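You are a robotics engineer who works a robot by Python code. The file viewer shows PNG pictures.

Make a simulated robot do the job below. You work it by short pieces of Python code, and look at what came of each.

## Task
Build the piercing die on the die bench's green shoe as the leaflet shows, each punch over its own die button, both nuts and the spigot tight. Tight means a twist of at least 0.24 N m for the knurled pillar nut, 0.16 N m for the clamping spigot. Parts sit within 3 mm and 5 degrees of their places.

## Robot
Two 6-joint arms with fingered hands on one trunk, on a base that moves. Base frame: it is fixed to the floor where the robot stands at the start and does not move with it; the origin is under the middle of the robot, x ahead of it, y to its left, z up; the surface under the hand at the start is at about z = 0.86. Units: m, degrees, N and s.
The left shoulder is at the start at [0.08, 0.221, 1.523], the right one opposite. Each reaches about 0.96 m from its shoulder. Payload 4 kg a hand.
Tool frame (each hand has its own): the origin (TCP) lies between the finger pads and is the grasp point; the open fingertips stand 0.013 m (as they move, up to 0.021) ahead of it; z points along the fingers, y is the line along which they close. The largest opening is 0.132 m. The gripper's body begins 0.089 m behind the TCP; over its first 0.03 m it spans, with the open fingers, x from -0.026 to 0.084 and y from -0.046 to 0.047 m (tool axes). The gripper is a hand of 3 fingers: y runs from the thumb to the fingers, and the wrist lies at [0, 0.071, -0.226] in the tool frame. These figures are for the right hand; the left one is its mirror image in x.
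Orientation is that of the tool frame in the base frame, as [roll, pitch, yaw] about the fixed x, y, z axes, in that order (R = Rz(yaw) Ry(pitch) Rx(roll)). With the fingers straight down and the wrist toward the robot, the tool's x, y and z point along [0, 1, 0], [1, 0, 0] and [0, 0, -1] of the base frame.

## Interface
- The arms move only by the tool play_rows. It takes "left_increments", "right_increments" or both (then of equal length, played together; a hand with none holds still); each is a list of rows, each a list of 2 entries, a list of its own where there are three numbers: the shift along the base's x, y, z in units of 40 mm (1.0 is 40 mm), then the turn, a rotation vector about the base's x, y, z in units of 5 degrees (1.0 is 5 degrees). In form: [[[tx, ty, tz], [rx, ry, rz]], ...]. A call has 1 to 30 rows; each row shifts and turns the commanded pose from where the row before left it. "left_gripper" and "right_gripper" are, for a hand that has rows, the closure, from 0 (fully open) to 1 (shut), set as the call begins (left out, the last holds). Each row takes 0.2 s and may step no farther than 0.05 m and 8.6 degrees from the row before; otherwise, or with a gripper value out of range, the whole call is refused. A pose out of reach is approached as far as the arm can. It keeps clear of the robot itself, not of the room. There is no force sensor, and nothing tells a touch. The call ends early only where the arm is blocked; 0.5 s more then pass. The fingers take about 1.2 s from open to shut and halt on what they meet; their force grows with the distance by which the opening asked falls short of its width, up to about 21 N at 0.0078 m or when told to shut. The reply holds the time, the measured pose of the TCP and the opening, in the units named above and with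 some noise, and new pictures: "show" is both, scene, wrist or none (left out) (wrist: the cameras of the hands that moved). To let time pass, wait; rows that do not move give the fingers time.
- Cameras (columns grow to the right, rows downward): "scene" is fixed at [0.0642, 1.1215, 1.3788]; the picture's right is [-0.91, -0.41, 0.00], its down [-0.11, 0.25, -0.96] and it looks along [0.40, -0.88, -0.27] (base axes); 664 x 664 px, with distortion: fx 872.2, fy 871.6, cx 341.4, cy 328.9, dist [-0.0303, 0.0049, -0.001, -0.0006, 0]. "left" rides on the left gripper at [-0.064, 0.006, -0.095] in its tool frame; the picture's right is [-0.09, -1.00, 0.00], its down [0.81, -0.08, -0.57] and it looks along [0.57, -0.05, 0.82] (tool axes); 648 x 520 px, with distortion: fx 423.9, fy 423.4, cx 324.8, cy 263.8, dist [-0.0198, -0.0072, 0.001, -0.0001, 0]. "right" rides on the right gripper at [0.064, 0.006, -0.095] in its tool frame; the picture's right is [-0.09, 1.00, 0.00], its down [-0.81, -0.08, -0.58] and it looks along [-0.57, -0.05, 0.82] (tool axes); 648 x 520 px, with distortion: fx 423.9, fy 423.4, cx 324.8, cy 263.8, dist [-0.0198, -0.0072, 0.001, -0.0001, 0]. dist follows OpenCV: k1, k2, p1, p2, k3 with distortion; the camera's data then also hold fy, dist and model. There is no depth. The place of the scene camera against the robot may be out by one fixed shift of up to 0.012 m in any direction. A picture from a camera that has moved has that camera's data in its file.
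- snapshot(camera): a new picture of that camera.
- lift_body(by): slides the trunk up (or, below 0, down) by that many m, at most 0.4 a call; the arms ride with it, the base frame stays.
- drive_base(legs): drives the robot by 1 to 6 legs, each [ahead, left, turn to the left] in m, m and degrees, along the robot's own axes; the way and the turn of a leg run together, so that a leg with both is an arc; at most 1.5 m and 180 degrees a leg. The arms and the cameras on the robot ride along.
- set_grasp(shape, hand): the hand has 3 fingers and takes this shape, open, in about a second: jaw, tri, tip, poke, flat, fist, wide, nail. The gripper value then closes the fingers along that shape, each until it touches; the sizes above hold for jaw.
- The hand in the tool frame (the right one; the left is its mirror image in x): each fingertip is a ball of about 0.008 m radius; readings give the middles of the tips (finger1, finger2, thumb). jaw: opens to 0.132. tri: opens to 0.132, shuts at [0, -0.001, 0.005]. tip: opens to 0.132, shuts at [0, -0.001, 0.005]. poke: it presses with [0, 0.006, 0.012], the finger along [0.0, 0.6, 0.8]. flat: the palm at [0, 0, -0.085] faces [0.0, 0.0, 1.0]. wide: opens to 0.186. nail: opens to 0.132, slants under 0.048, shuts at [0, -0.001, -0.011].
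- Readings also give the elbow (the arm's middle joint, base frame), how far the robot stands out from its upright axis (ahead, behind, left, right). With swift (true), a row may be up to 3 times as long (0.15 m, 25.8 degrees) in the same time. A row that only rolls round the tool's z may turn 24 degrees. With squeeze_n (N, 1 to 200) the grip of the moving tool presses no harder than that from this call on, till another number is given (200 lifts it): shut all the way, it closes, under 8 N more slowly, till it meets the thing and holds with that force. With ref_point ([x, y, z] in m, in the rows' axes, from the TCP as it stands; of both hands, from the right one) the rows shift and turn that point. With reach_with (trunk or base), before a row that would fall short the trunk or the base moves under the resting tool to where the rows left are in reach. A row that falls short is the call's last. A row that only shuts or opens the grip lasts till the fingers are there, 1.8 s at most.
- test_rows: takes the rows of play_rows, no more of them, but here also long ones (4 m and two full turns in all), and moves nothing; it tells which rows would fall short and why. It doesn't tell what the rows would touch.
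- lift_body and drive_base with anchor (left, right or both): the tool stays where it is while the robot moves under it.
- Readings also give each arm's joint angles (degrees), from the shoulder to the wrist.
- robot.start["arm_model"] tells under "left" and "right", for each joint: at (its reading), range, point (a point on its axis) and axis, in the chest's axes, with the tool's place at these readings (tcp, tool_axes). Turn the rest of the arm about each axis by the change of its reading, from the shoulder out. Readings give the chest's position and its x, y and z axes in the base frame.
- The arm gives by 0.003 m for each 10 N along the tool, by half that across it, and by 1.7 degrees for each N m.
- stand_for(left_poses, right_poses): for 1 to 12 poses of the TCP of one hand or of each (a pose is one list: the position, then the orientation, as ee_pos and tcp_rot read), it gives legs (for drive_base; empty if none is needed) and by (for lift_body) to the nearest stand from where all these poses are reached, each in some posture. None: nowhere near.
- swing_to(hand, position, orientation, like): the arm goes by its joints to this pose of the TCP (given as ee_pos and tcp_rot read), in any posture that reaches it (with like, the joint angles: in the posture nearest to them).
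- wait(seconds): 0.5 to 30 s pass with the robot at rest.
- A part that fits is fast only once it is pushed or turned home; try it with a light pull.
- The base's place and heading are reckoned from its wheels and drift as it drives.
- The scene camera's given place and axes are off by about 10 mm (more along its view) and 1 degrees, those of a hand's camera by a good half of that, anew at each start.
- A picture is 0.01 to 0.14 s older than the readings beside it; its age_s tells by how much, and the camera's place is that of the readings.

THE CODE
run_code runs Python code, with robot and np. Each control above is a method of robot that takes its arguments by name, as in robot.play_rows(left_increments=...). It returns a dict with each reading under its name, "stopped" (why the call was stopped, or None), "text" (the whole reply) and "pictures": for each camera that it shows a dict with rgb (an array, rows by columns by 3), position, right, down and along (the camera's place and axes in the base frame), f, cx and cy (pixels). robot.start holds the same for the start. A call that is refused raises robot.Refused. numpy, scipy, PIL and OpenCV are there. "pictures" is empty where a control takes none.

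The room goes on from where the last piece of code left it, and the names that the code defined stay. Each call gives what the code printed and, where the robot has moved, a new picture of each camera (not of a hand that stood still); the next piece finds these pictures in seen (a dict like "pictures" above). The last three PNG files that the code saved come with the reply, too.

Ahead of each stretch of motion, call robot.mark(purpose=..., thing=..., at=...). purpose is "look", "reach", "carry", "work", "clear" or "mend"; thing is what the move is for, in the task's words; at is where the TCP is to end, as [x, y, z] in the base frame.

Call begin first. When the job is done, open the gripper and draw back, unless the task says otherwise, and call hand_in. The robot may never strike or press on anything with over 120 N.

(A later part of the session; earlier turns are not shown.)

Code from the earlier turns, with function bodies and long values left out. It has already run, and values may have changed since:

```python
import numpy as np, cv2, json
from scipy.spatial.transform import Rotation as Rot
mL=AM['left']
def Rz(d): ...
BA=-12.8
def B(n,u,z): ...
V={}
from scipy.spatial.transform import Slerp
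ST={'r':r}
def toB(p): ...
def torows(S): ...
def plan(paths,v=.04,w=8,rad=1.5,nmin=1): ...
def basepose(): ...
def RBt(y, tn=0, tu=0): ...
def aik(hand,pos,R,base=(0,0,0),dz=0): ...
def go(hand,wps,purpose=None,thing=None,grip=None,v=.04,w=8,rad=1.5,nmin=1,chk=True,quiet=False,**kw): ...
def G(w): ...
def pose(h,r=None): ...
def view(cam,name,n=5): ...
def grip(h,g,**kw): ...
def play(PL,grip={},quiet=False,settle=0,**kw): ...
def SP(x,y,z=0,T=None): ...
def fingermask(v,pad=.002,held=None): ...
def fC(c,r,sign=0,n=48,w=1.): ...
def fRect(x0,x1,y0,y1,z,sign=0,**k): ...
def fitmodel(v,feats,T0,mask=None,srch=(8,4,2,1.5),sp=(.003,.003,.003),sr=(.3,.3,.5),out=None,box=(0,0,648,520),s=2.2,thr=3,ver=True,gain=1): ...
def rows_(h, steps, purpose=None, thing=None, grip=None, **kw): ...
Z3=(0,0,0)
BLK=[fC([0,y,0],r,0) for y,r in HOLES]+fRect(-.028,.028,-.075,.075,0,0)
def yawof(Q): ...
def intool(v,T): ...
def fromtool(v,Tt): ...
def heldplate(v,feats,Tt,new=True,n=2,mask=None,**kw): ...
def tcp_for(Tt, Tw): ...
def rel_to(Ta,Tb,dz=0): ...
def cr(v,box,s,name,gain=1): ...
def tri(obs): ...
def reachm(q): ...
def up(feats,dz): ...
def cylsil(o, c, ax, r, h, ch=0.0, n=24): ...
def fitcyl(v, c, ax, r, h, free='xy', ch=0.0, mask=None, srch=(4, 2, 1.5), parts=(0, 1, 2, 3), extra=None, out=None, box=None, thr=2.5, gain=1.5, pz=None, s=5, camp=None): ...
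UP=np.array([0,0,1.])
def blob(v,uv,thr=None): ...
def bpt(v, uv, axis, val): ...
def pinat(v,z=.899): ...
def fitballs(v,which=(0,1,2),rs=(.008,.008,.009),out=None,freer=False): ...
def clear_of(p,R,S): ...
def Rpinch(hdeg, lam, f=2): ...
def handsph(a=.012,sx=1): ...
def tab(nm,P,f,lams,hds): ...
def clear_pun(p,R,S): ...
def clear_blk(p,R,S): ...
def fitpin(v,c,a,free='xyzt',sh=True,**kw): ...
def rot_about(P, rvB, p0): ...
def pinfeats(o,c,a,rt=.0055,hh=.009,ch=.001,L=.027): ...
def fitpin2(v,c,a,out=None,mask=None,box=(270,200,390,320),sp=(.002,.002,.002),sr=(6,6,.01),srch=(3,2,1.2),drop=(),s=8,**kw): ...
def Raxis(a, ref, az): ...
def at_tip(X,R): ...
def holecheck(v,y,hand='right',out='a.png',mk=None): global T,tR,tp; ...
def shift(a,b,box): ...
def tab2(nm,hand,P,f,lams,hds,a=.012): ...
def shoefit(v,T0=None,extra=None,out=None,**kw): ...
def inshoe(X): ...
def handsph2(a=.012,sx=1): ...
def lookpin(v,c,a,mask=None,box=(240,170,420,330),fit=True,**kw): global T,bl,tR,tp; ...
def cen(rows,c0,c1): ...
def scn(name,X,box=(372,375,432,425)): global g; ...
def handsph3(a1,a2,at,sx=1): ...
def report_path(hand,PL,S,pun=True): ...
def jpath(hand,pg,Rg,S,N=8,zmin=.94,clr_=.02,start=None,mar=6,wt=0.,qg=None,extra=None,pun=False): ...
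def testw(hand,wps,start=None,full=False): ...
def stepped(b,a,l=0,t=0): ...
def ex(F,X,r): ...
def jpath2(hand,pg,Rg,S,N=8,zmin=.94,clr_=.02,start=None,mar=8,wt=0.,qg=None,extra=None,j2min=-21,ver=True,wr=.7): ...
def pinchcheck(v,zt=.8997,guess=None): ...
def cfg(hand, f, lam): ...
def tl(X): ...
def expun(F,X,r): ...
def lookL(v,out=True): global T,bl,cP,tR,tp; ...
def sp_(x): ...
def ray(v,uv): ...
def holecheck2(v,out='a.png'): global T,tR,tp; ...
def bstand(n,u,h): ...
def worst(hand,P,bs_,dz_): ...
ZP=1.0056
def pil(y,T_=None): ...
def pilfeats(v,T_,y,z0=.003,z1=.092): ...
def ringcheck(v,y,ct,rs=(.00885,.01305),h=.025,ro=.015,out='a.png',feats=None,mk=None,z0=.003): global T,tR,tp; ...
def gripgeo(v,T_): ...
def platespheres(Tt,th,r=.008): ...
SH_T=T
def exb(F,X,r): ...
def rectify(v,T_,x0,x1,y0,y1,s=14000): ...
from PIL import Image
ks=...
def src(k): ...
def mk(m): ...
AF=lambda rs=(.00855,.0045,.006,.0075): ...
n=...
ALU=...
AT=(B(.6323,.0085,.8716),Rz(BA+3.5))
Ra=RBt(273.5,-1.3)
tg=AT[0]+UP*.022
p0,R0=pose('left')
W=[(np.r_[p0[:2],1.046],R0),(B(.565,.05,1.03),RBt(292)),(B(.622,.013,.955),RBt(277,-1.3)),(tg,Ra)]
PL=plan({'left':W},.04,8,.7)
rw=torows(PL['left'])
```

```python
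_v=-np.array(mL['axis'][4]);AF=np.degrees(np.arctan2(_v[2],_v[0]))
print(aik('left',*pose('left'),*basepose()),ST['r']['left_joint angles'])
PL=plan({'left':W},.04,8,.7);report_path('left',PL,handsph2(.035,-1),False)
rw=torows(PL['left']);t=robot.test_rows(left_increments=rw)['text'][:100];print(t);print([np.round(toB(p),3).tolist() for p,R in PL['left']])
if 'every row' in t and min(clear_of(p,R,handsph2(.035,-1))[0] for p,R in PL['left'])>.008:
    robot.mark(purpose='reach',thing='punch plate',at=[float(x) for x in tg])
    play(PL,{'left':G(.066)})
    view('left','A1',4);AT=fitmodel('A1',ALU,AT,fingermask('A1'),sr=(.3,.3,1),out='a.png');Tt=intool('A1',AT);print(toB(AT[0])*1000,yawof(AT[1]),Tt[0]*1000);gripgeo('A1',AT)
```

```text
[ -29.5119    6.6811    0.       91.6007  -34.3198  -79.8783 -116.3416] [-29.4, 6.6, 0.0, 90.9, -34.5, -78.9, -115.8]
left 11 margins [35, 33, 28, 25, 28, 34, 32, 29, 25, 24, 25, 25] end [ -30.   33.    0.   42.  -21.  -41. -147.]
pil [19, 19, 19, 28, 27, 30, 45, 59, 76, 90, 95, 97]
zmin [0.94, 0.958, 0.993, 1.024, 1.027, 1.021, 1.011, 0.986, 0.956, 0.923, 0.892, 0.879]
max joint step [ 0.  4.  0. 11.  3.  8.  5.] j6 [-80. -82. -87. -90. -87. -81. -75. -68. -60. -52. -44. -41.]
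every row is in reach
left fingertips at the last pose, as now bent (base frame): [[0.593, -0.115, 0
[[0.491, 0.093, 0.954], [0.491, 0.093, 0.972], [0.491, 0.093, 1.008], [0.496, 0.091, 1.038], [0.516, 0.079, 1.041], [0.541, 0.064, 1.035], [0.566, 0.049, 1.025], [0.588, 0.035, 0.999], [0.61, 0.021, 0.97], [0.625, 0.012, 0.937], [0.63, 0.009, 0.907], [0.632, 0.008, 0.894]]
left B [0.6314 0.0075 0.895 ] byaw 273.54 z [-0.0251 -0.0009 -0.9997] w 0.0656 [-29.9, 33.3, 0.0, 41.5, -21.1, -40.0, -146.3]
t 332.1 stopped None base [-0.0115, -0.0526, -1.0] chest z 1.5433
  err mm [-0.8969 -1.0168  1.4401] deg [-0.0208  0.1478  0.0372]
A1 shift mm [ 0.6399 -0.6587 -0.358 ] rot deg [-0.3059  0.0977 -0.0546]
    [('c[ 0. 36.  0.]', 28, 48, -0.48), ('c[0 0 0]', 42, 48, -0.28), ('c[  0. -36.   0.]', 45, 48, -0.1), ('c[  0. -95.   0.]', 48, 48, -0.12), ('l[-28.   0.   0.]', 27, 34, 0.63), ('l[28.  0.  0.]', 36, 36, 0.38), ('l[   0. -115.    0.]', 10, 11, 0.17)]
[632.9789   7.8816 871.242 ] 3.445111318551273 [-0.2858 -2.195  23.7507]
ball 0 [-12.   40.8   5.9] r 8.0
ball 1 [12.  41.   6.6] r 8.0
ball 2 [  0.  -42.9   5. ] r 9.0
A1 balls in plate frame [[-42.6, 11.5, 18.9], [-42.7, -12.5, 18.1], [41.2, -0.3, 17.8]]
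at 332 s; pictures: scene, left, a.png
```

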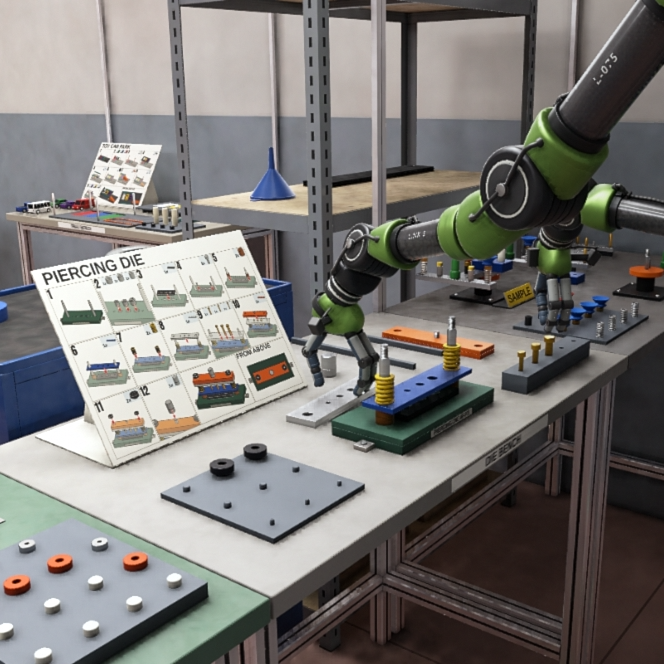

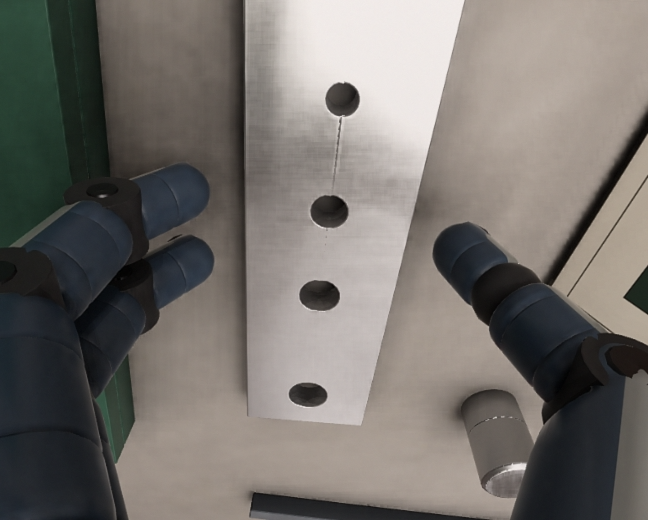

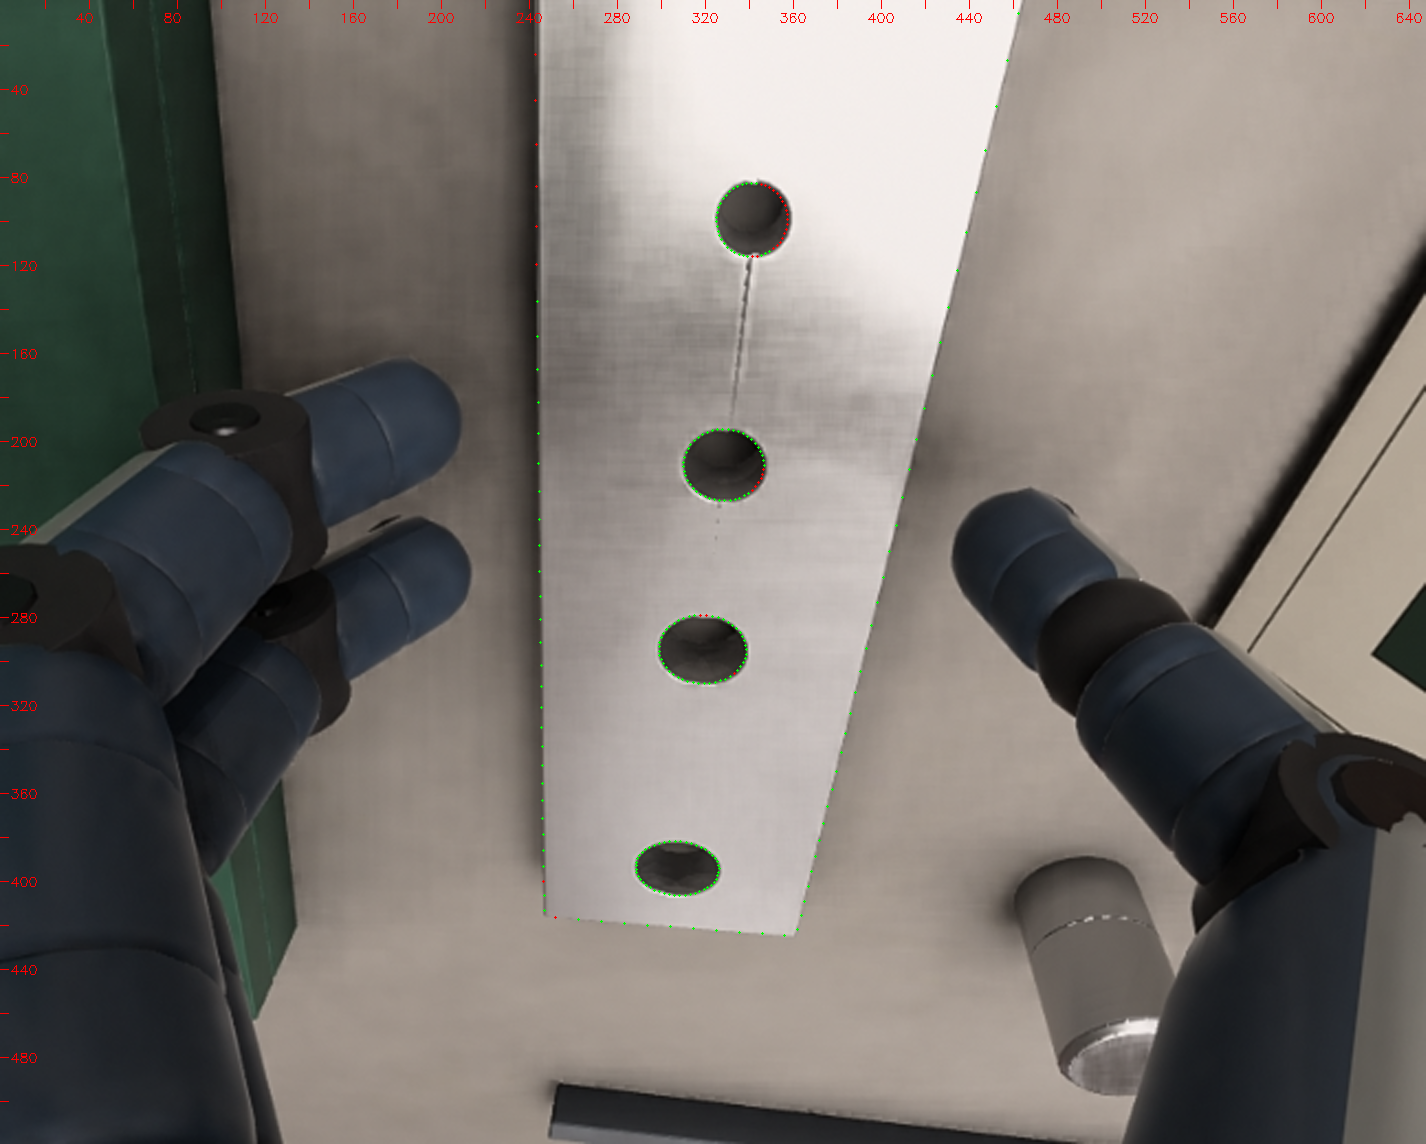

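```python
rows_('left',[((.0008,.0004,-.006),Z3),((.0002,0,-.008),Z3),((0,0,-.0055),Z3),((0,0,-.003),Z3)],'reach','punch plate')
AT,Tt=heldplate('A2',ALU,(Tt[0]+[0,.001,-.021],Tt[1]),hand='left',ver=False,n=3);gripgeo('A2',AT)
```

```text
cmd [  1.    0.4 -22.5] moved [  3.6124  -0.1022 -20.9   ] now [634.165    8.0996 874.    ] w 0.0645 t 333.3 None
in tool [0.2075 0.8764 3.5244] normal tool [-0.3939  0.5752] lean B [0.2135 0.4107] B [633.5352   7.8611 870.1151] yaw 3.40
ball 0 [-12.   40.8   5.4] r 8.0
ball 1 [12.  41.2  6.3] r 8.0
ball 2 [  0.  -42.2   5.3] r 9.0
A2 balls in plate frame [[-40.0, 12.0, -1.4], [-40.3, -12.0, -2.5], [43.0, 0.5, -2.2]]
at 333 s; pictures: scene, left
```

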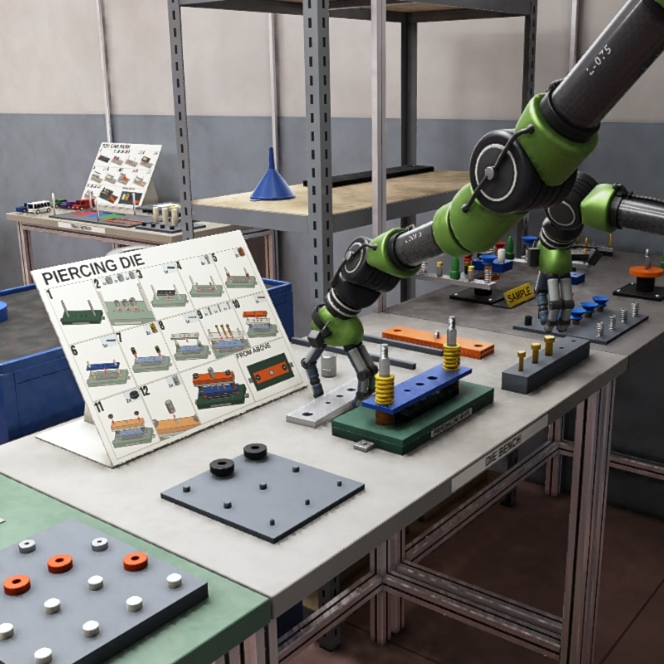

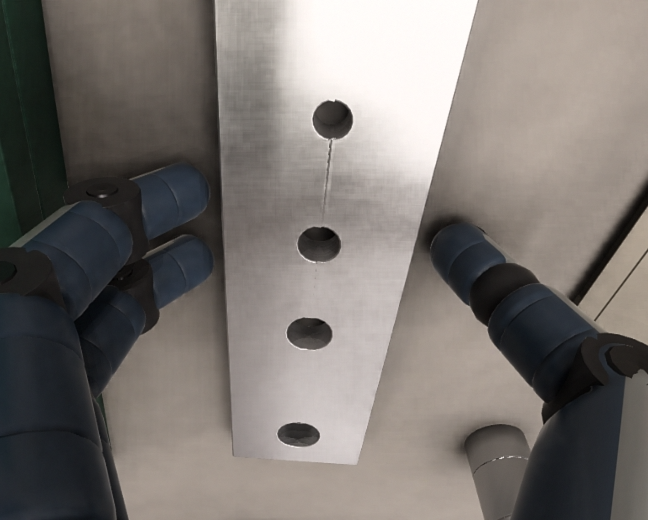

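```python
rows_('left',[((-.0008,0,-.0022),Z3)],'reach','punch plate')
grip('left',1,squeeze_n=12)
AT,Tt=heldplate('A3',ALU,(Tt[0]+[0,-.001,-.001],Tt[1]),hand='left',ver=False,n=3,out='a.png');gripgeo('A3',AT)
```

```text
cmd [-0.8  0.  -2.2] moved [ 0.5097  0.0133 -0.4   ] now [634.6747   8.1128 873.6   ] w 0.064 t 334.2 None
w 0.0583 [[-0.0126, 0.0371, 0.0043], [0.0118, 0.0372, 0.0054], [-0.0001, -0.0379, 0.0047]] None 335.1
in tool [-0.0044  1.236   3.2338] normal tool [-0.3371  0.0726] lean B [0.4162 0.4145] B [634.8074   7.6576 870.1842] yaw 3.21
ball 0 [-12.   36.9   5.6] r 8.0
ball 1 [12.  37.3  6.7] r 8.0
ball 2 [  0.  -38.9   5.1] r 9.0
A3 balls in plate frame [[-35.8, 11.8, -2.3], [-36.0, -12.2, -3.5], [40.1, 0.2, -2.0]]
at 335 s; pictures: scene, left, a.png
```

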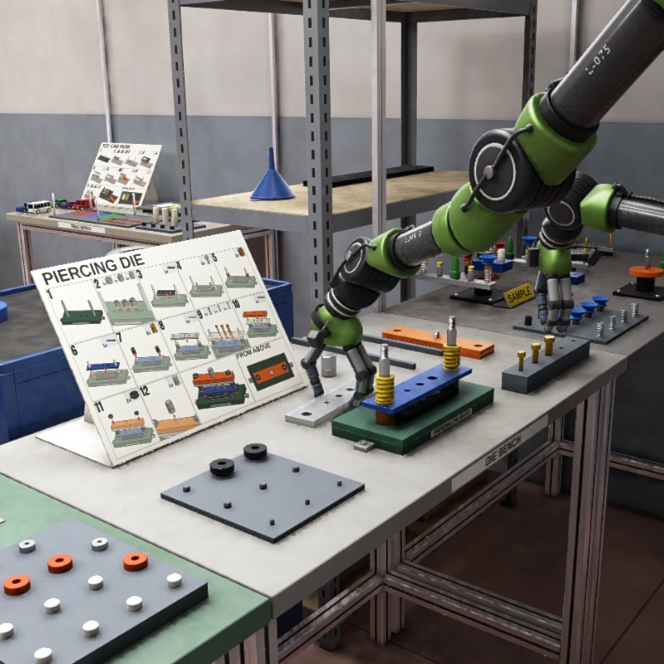

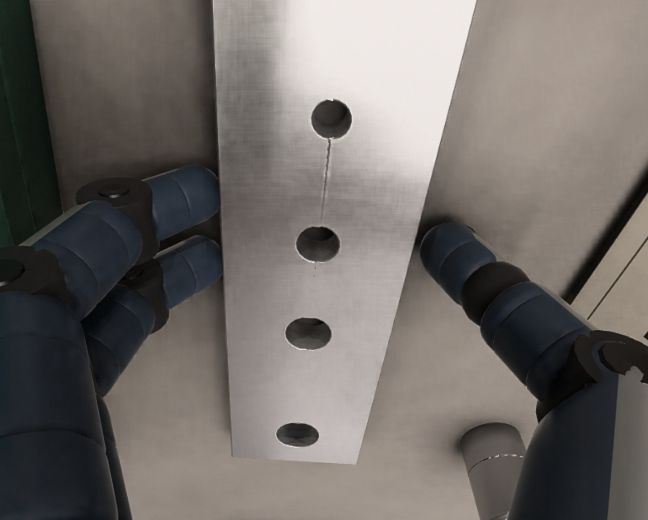

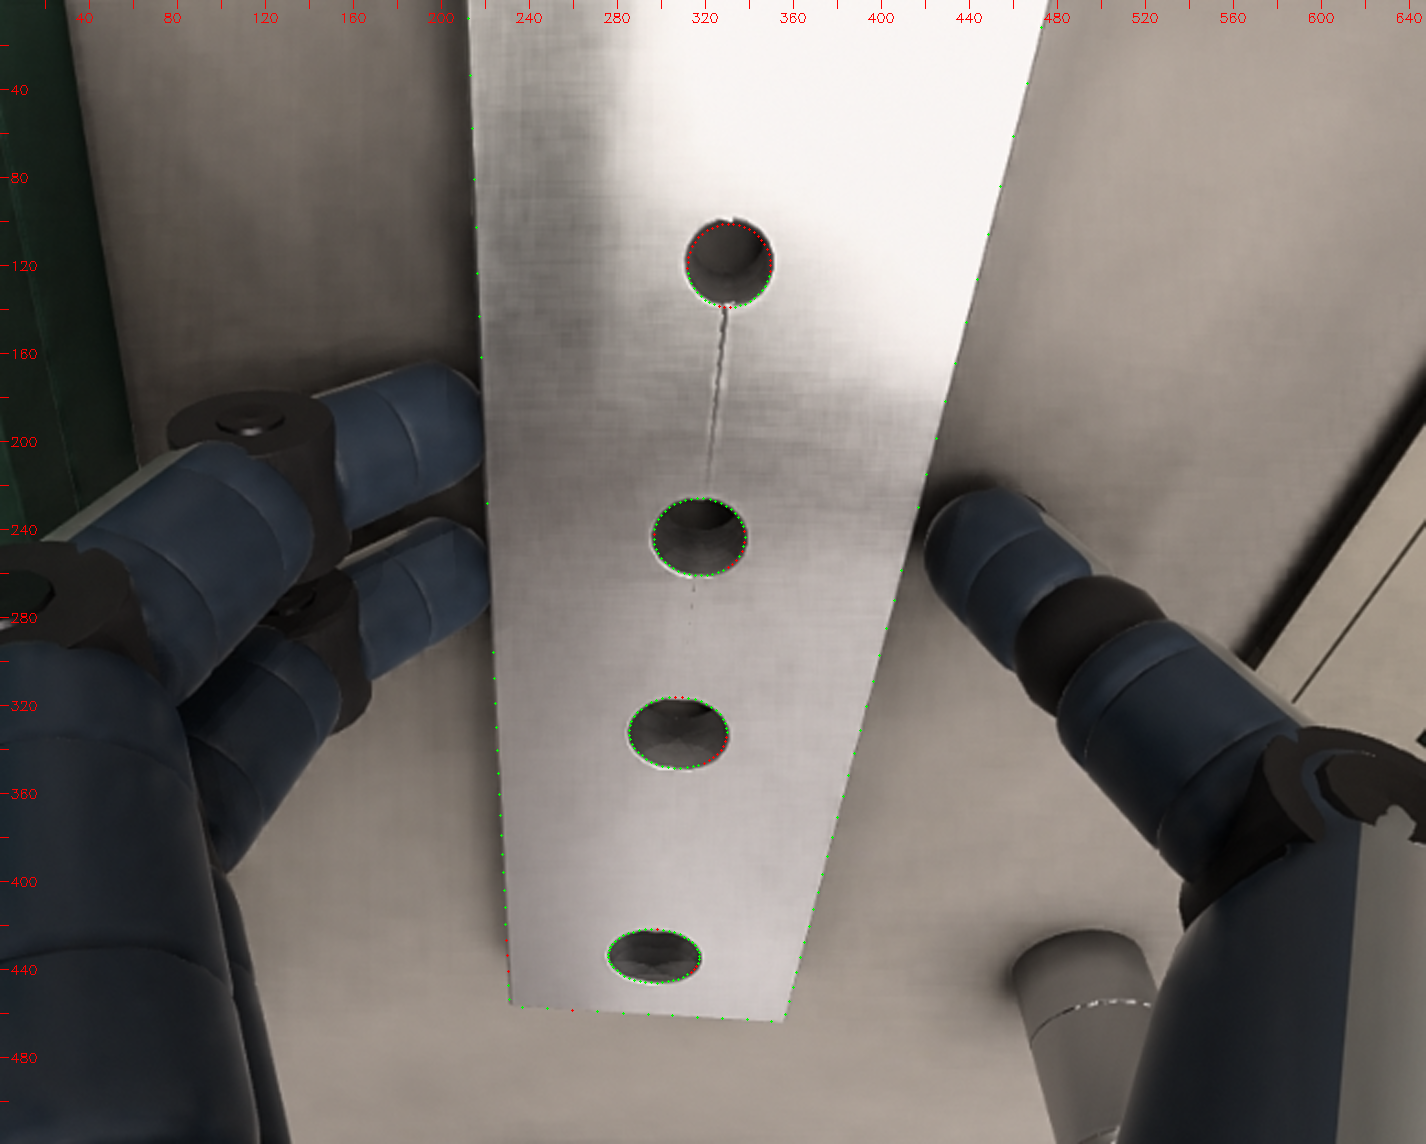

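```python
rows_('left',[((-.0012,0,.0014),Z3),(Z3,Z3),(Z3,Z3),(Z3,Z3)],'reach','punch plate',grip=1,squeeze_n=200)
ALU=[fC([0,y,0],r,1) for y,r in((.095,.0087),(.036,.0047),(0,.00615),(-.036,.00765),(-.095,.0087))]+fRect(-.028,.028,-.115,.115,0,0)
AT,Tt=heldplate('A4',ALU,(Tt[0]+[0,-.001,-.001],Tt[1]),hand='left',ver=False,n=3,out='a.png');gripgeo('A4',AT);print(ST['r']['left_fingertips'])
```

```text
cmd [-1.2  0.   1.4] moved [-2.2561  0.0002 -1.    ] now [634.3511   7.7317 873.6   ] w 0.0523 t 336.0 None
in tool [-0.1107 -0.997   2.4874] normal tool [-0.2708  0.4466] lean B [0.3566 0.381 ] B [636.0278   7.3883 870.5192] yaw 3.43
ball 0 [-12.   33.4   3.5] r 8.0
ball 1 [12.  33.4  5.3] r 8.0
ball 2 [  0.  -35.7   1.1] r 9.0
A4 balls in plate frame [[-34.5, 11.8, -0.6], [-34.4, -12.2, -2.6], [34.7, -0.0, 1.1]]
[[-0.0121, 0.0333, 0.0041], [0.0126, 0.0327, 0.0057], [0.0002, -0.0348, 0.0024]]
at 336 s; pictures: scene, left, a.png
```

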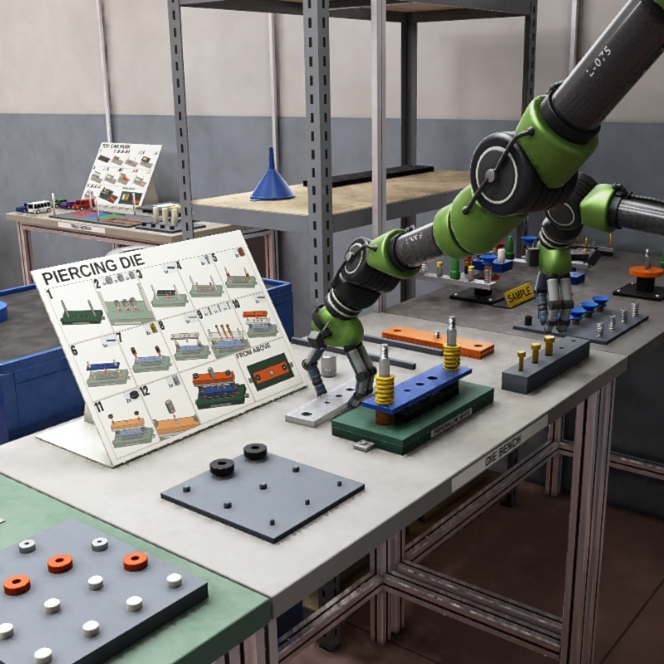

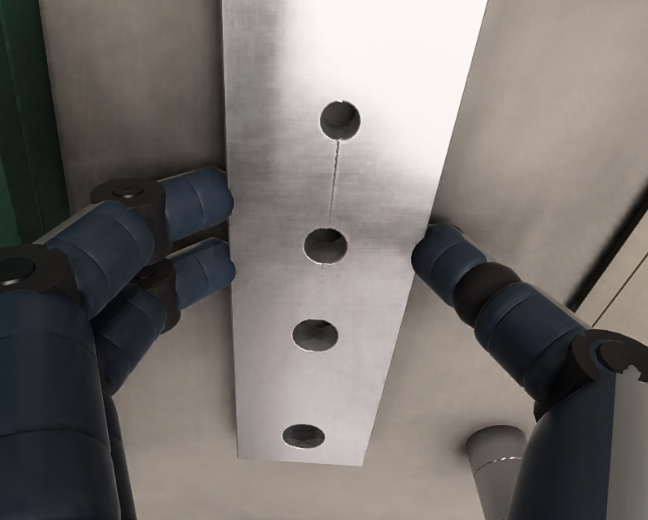

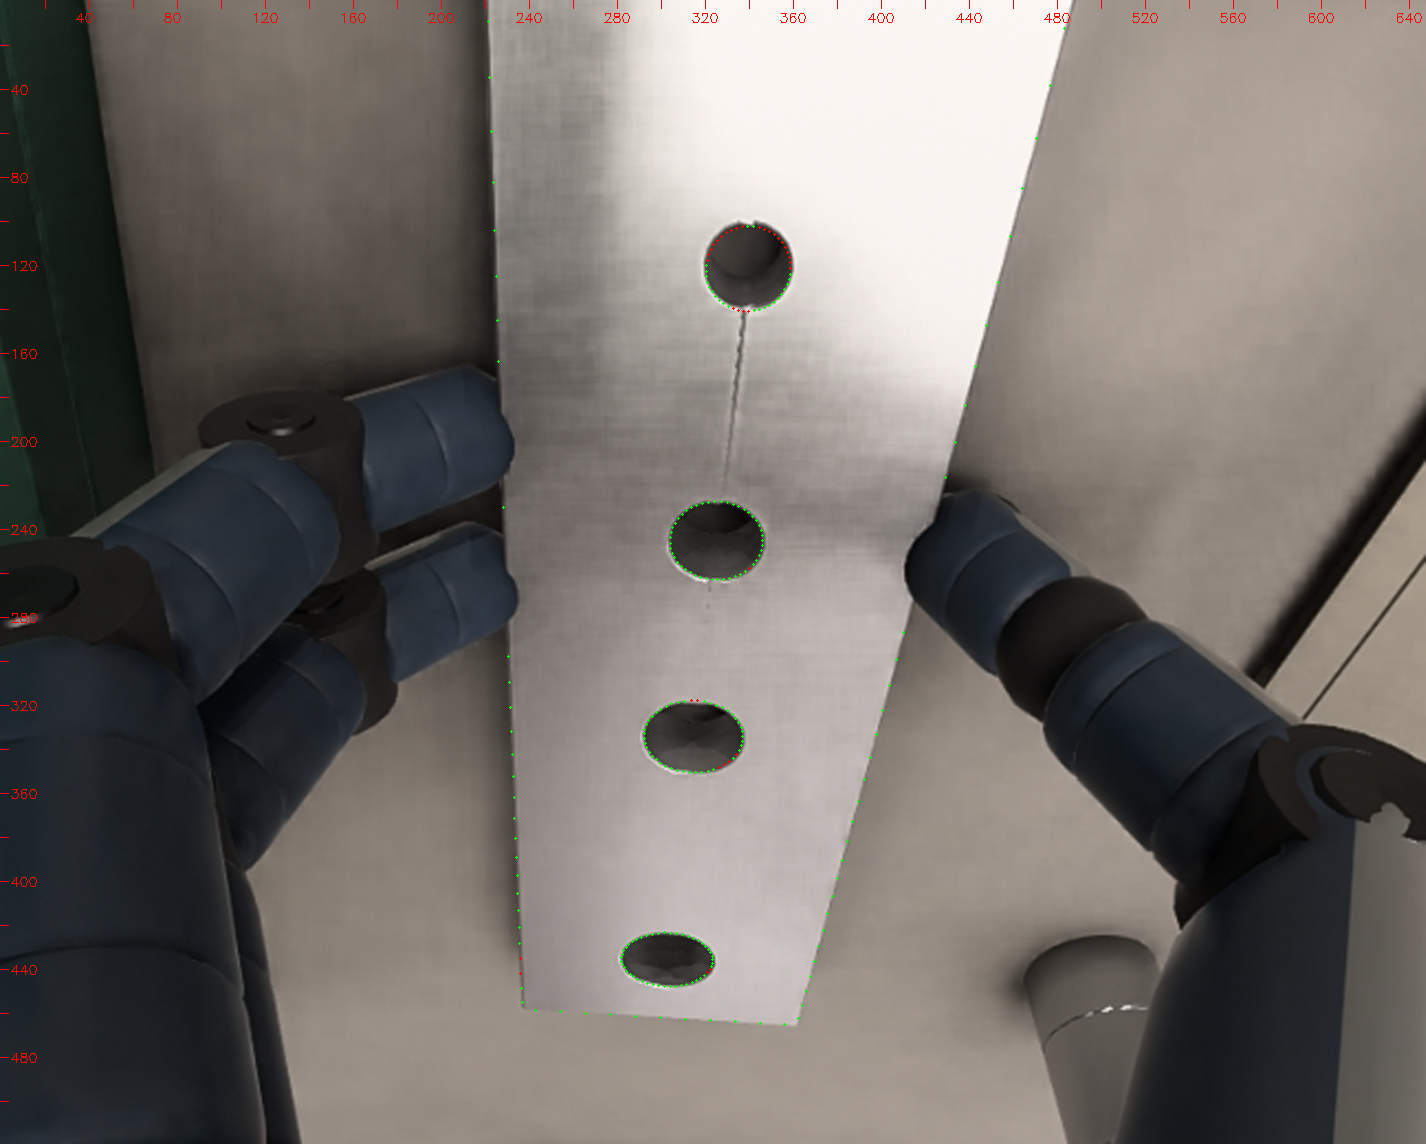

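```python
def tipavg(h,n=12):
    X=[];Pz=[]
    for i in range(n):
        r=robot.snapshot(camera=h)
        if h+'_fingertips' in r: X.append(r[h+'_fingertips']);Pz.append(r[h+'_ee_pos'])
    return np.array(X),np.array(Pz)
X,Pz=tipavg('left',8);print(X.shape);
if len(X): print(X.mean(0)*1000,X.std(0)*1000,toB(Pz.mean(0)))
view('left','A4',8);cr('A4',(170,150,270,310),7,'a.png',1.5);cr('A4',(385,200,485,300),9,'b.png',1.5)
view('scene','S61',10);cr('S61',(280,360,400,430),10,'c.png',1.0)
```

```text
(0,)
at 336 s; pictures: a.png, b.png, c.png
```

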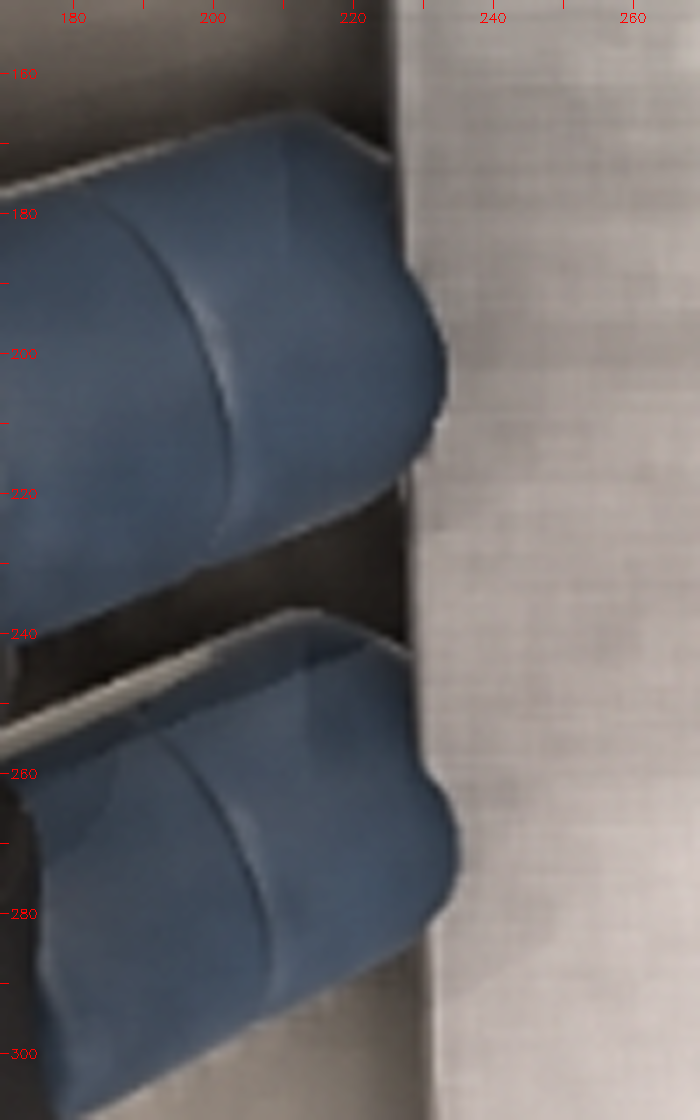

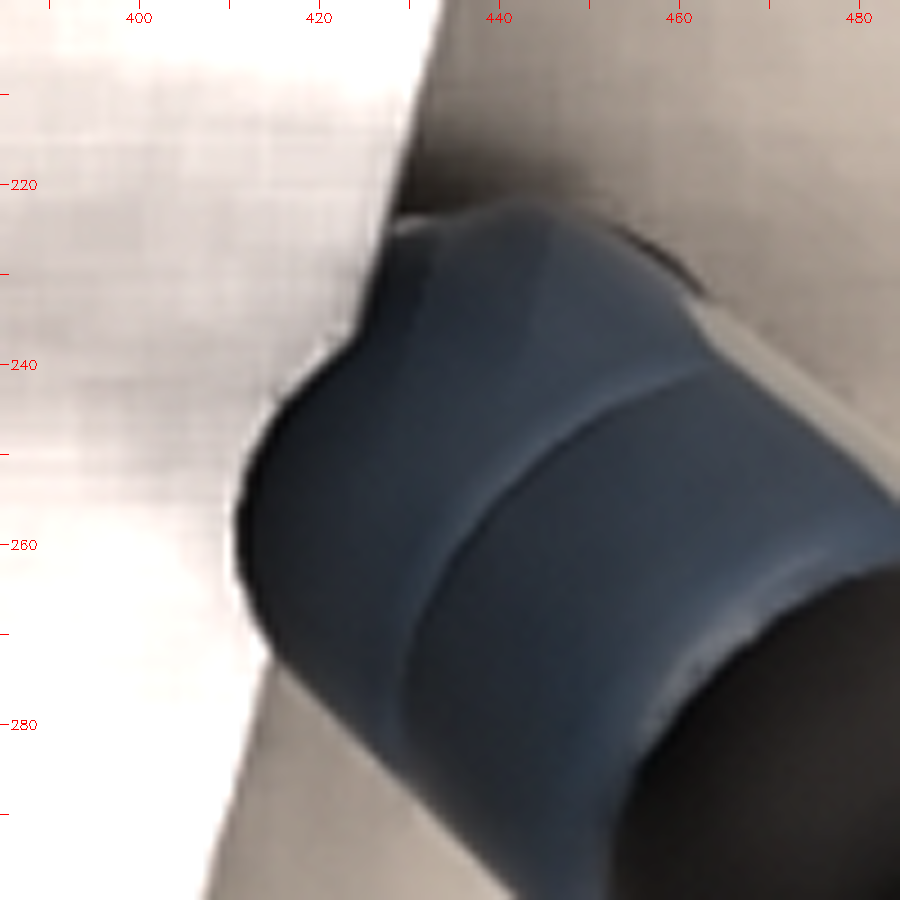

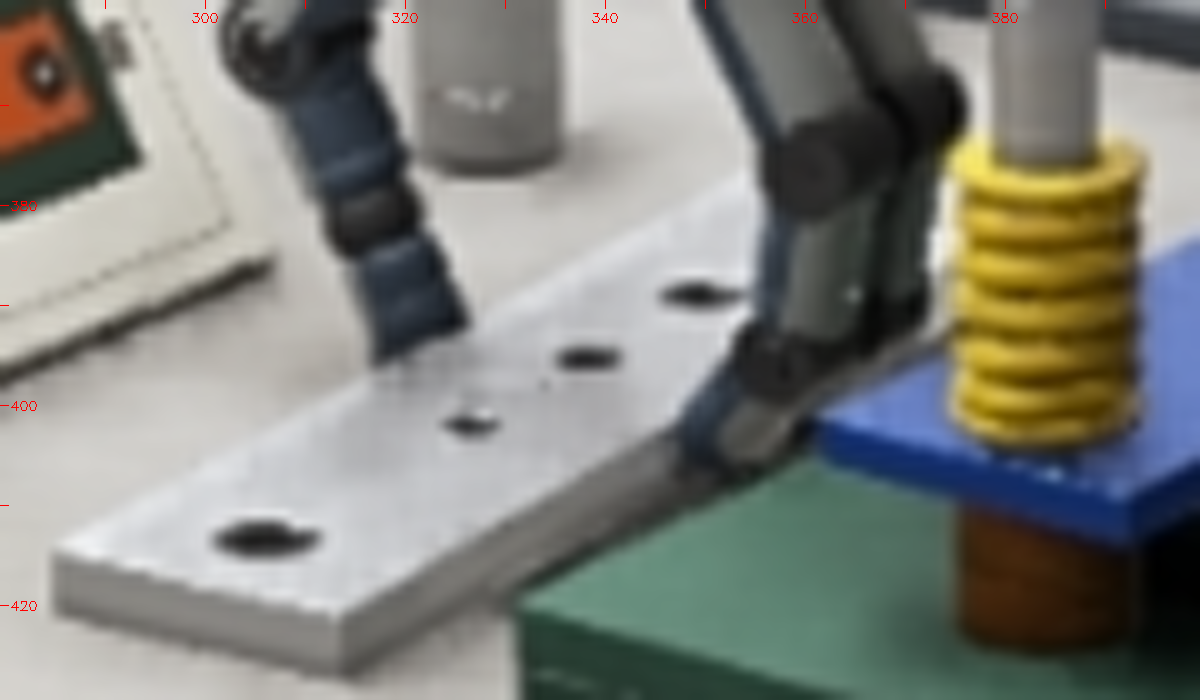

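```python
ims=[]
for v in('K17','K18','K19','A4','r12','r16'):
    im=V[v]['rgb'].astype(float)
    if v[0]=='r': im=im[:,::-1]
    im=im[150:310,180:480];ims.append(cv2.resize(np.clip(im*1.3,0,255).astype(np.uint8),None,fx=2.5,fy=2.5,interpolation=cv2.INTER_CUBIC));print(v,np.round(V[v]['tips']*1000,1).tolist())
Image.fromarray(np.vstack([np.hstack(ims[0:2]),np.hstack(ims[2:4]),np.hstack(ims[4:6])])).save('a.png')
for v in('K17','K18','K19'):
    T_=fitmodel(v,BLK,fromtool(v,(np.array([0,0,.003]),np.array([[0,-1,0],[-1,0,0],[0,0,-1.]]))),fingermask(v),sr=(3,3,2),ver=False);t_=intool(v,T_);print(v,t_[0]*1000,np.degrees(t_[1][:2,2]))
```

```text
K17 [[-11.6, 27.9, 4.3], [12.7, 27.9, 5.7], [0.1, -26.6, 2.8]]
K18 [[-11.6, 27.9, 4.3], [12.7, 27.9, 5.7], [0.1, -26.6, 2.8]]
K19 [[-11.6, 27.9, 4.3], [12.7, 27.9, 5.7], [0.1, -26.6, 2.8]]
A4 [[-12.1, 33.3, 4.1], [12.6, 32.7, 5.7], [0.2, -34.8, 2.4]]
r12 [[12.5, 33.8, 5.3], [-11.6, 33.8, 5.4], [0.0, -33.8, 4.1]]
r16 [[12.5, 33.8, 5.3], [-11.6, 33.8, 5.4], [0.0, -33.8, 4.1]]
K17 [-1.3114 -0.3724  6.7682] [-1.2271 -4.2362]
K18 [-1.3931 -0.4616  6.4768] [-0.9903 -5.307 ]
K19 [-1.44   -0.347   5.0928] [-1.2259 -7.0183]
at 336 s; pictures: a.png
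```

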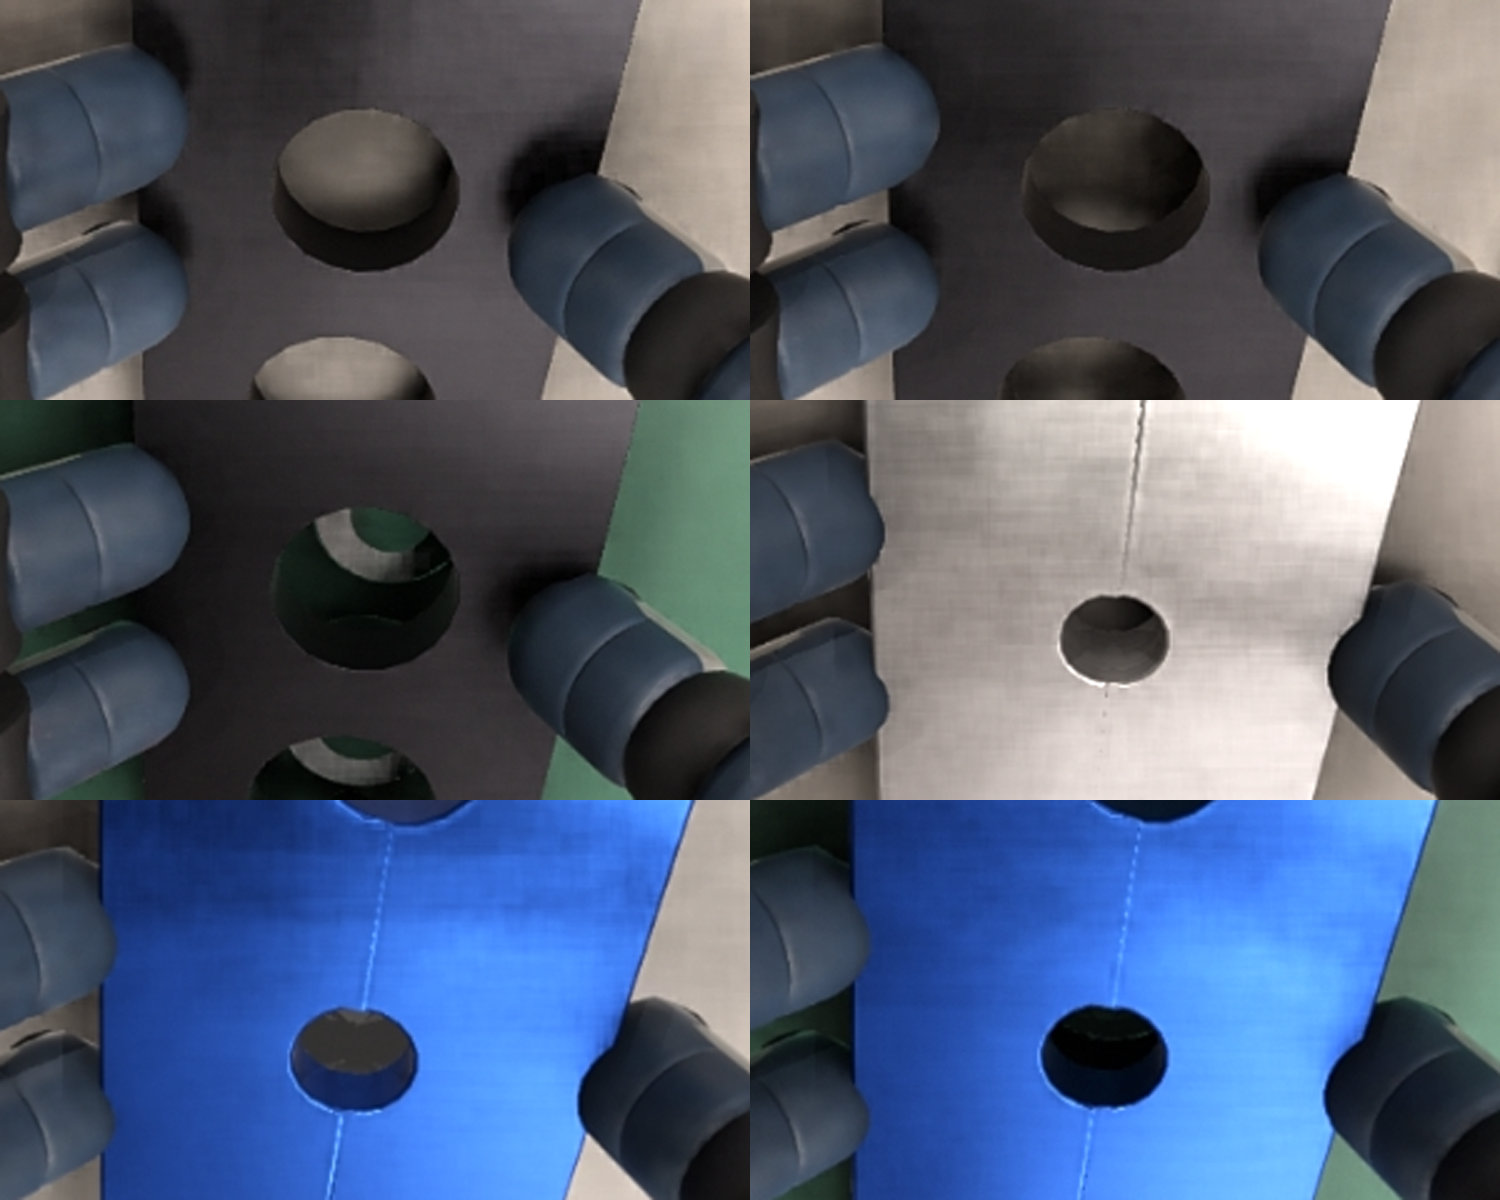

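```python
rows_('left',[((0,0,.0015),Z3),((0,0,.0025),Z3),((0,0,.004),Z3),((0,0,.005),Z3),((0,0,.003),Z3)],'carry','punch plate')
AT,Tt=heldplate('A5',ALU,Tt,hand='left',ver=False,srch=(12,6,3,1.5),n=4);print(ST['r']['left_fingertips'])
ims=[cv2.resize(np.clip(V[v]['rgb'][150:310,180:480]*1.2,0,255).astype(np.uint8),None,fx=3.5,fy=3.5,interpolation=cv2.INTER_CUBIC) for v in('A4','A5')];Image.fromarray(np.vstack(ims)).save('a.png')
```

```text
cmd [ 0.  0. 16.] moved [-4.1309  1.9328 10.6   ] now [630.2202   9.6645 884.2   ] w 0.052 t 337.5 None
in tool [-0.1682 -0.8569  2.6531] normal tool [-0.4069  0.3248] lean B [1.0095 0.3761] B [629.2895   9.1642 882.0049] yaw 3.49
[[-0.0121, 0.0333, 0.0041], [0.0126, 0.0327, 0.0057], [-0.0002, -0.0334, 0.0027]]
at 338 s; pictures: scene, left, a.png
```

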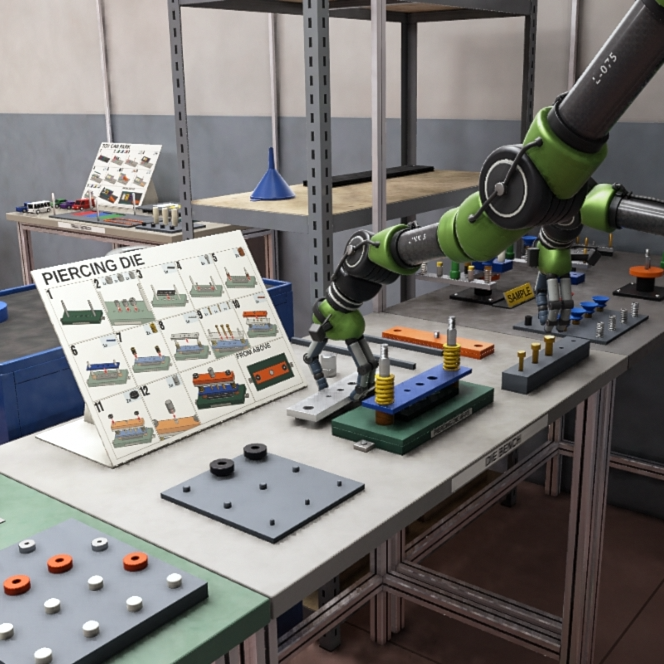

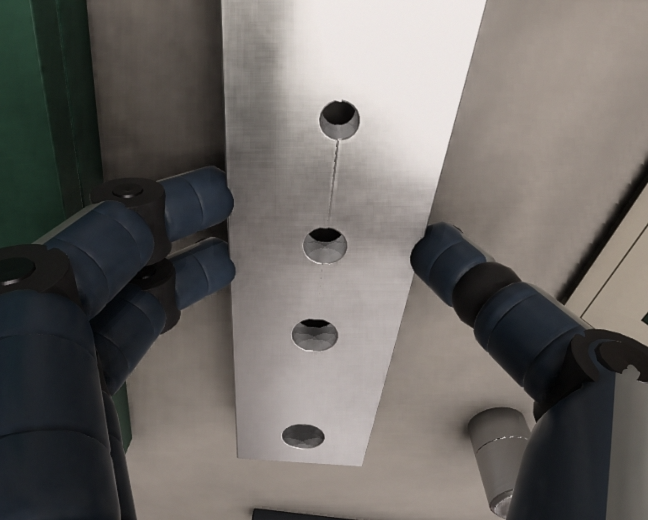

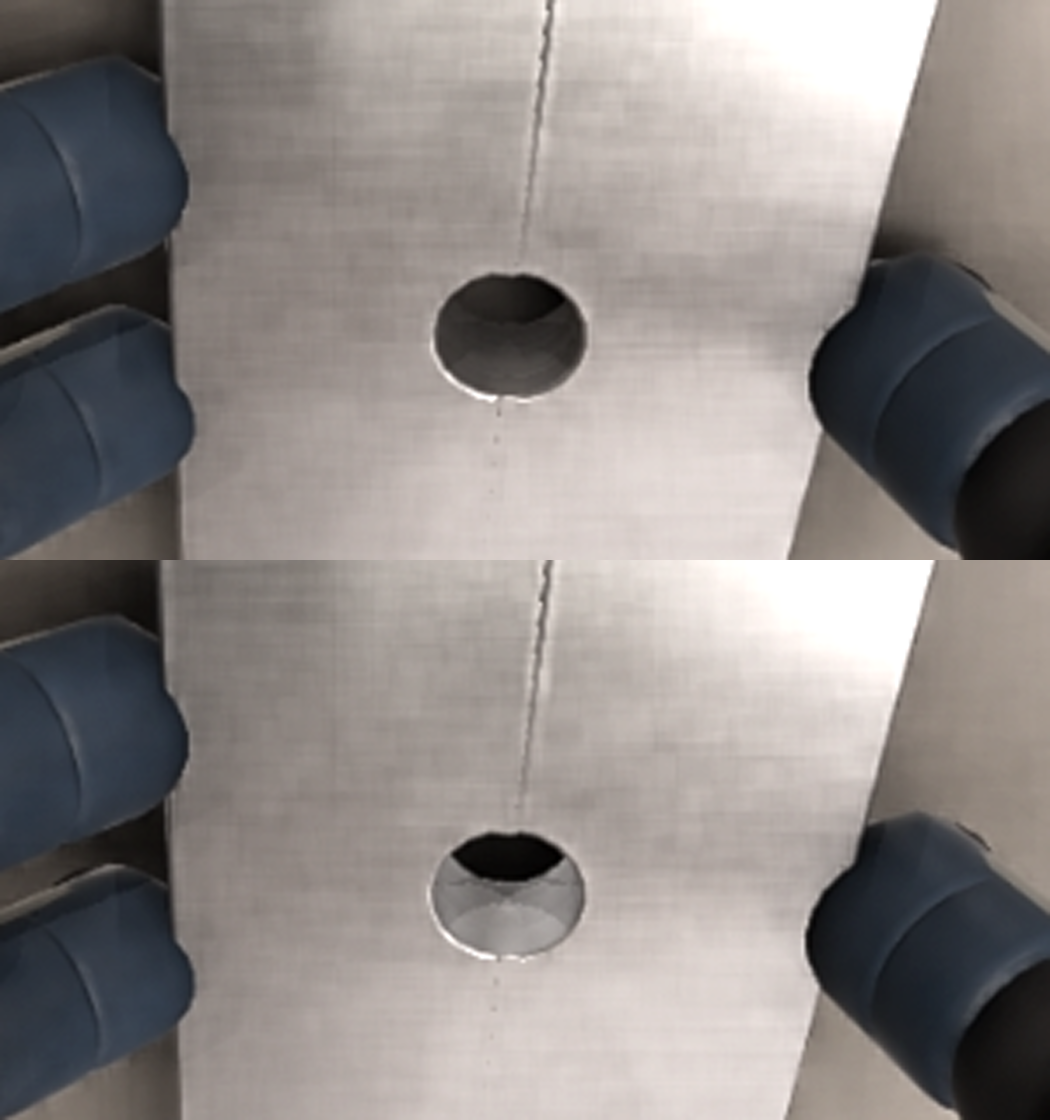

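```python
def unbias(T_,ln,lu):
    Q=Rot.from_rotvec(np.radians(B(lu,-ln,0))).as_matrix();return T_[0],Q@T_[1]
ATc=unbias(AT,.36,.38);print(np.degrees(toB(ATc[1][:,2])[:2]));Ttc=intool('A5',ATc)
SPA=np.r_[handsph2(.034,-1),platespheres(Ttc,.012)]
pg,Rg=tcp_for(Ttc,(SP(0,0,ZP-.8845+.012+.007,SH_T),SH_T[1]));p0,R0=pose('left');sl=Slerp([0,1],Rot.from_matrix([R0,Rg]))
W2=[(B(.615,.007,.97),sl(.5).as_matrix()),(B(.567,.002,1.04),sl(.9).as_matrix()),(pg+B(.022,.001,.013),Rg),(pg,Rg)]
PL=plan({'left':W2},.025,6,1.2);report_path('left',PL,SPA,False)
if min(clear_of(p,R,SPA)[0] for p,R in PL['left'])>.004:
    go('left',W2,'carry','punch plate',v=.025,w=6,rad=1.2)
    AT,Tt=heldplate('A6',ALU,Tt,hand='left',ver=False,n=4,out='a.png');rel_to(unbias(AT,.36,.38),SH_T,-.012)
    view('scene','S62',10);cr('S62',(355,290,485,370),10,'b.png',1.1)
```

```text
[ 0.6495 -0.0038]
left 12 margins [27, 24, 21, 18, 16, 14, 13, 12, 12, 12, 13, 14, 15] end [ -37.    7.    0.  103.  -15.  -74. -157.]
pil [94, 93, 90, 87, 83, 76, 64, 51, 38, 24, 15, 11, 11]
zmin [0.868, 0.879, 0.901, 0.925, 0.948, 0.97, 0.99, 1.009, 1.02, 1.023, 1.02, 1.015, 1.011]
max joint step [1. 3. 0. 8. 2. 5. 3.] j6 [-39. -42. -47. -52. -56. -61. -65. -69. -72. -74. -74. -74. -74.]
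left B [ 0.4867 -0.003   1.0294] byaw 268.09 z [-0.0105 -0.0049 -0.9999] w 0.052 [-36.5, 7.5, 0.0, 102.4, -14.7, -73.2, -157.5]
t 340.4 stopped None base [-0.0115, -0.0526, -1.1] chest z 1.541
  err mm [1.7659 0.4441 2.1185] deg [-0.3712 -0.0253 -0.0375]
in tool [-0.1629 -0.8833  2.9253] normal tool [-0.4287  0.5706] lean B [0.0436 0.7296] B [ 487.5944   -2.8805 1026.4467] yaw -2.00
offset mm [  1.8471   0.4127 129.9472] rot deg [-0.3382 -0.3286  0.0432]
at 340 s; pictures: scene, left, a.png, b.png
```

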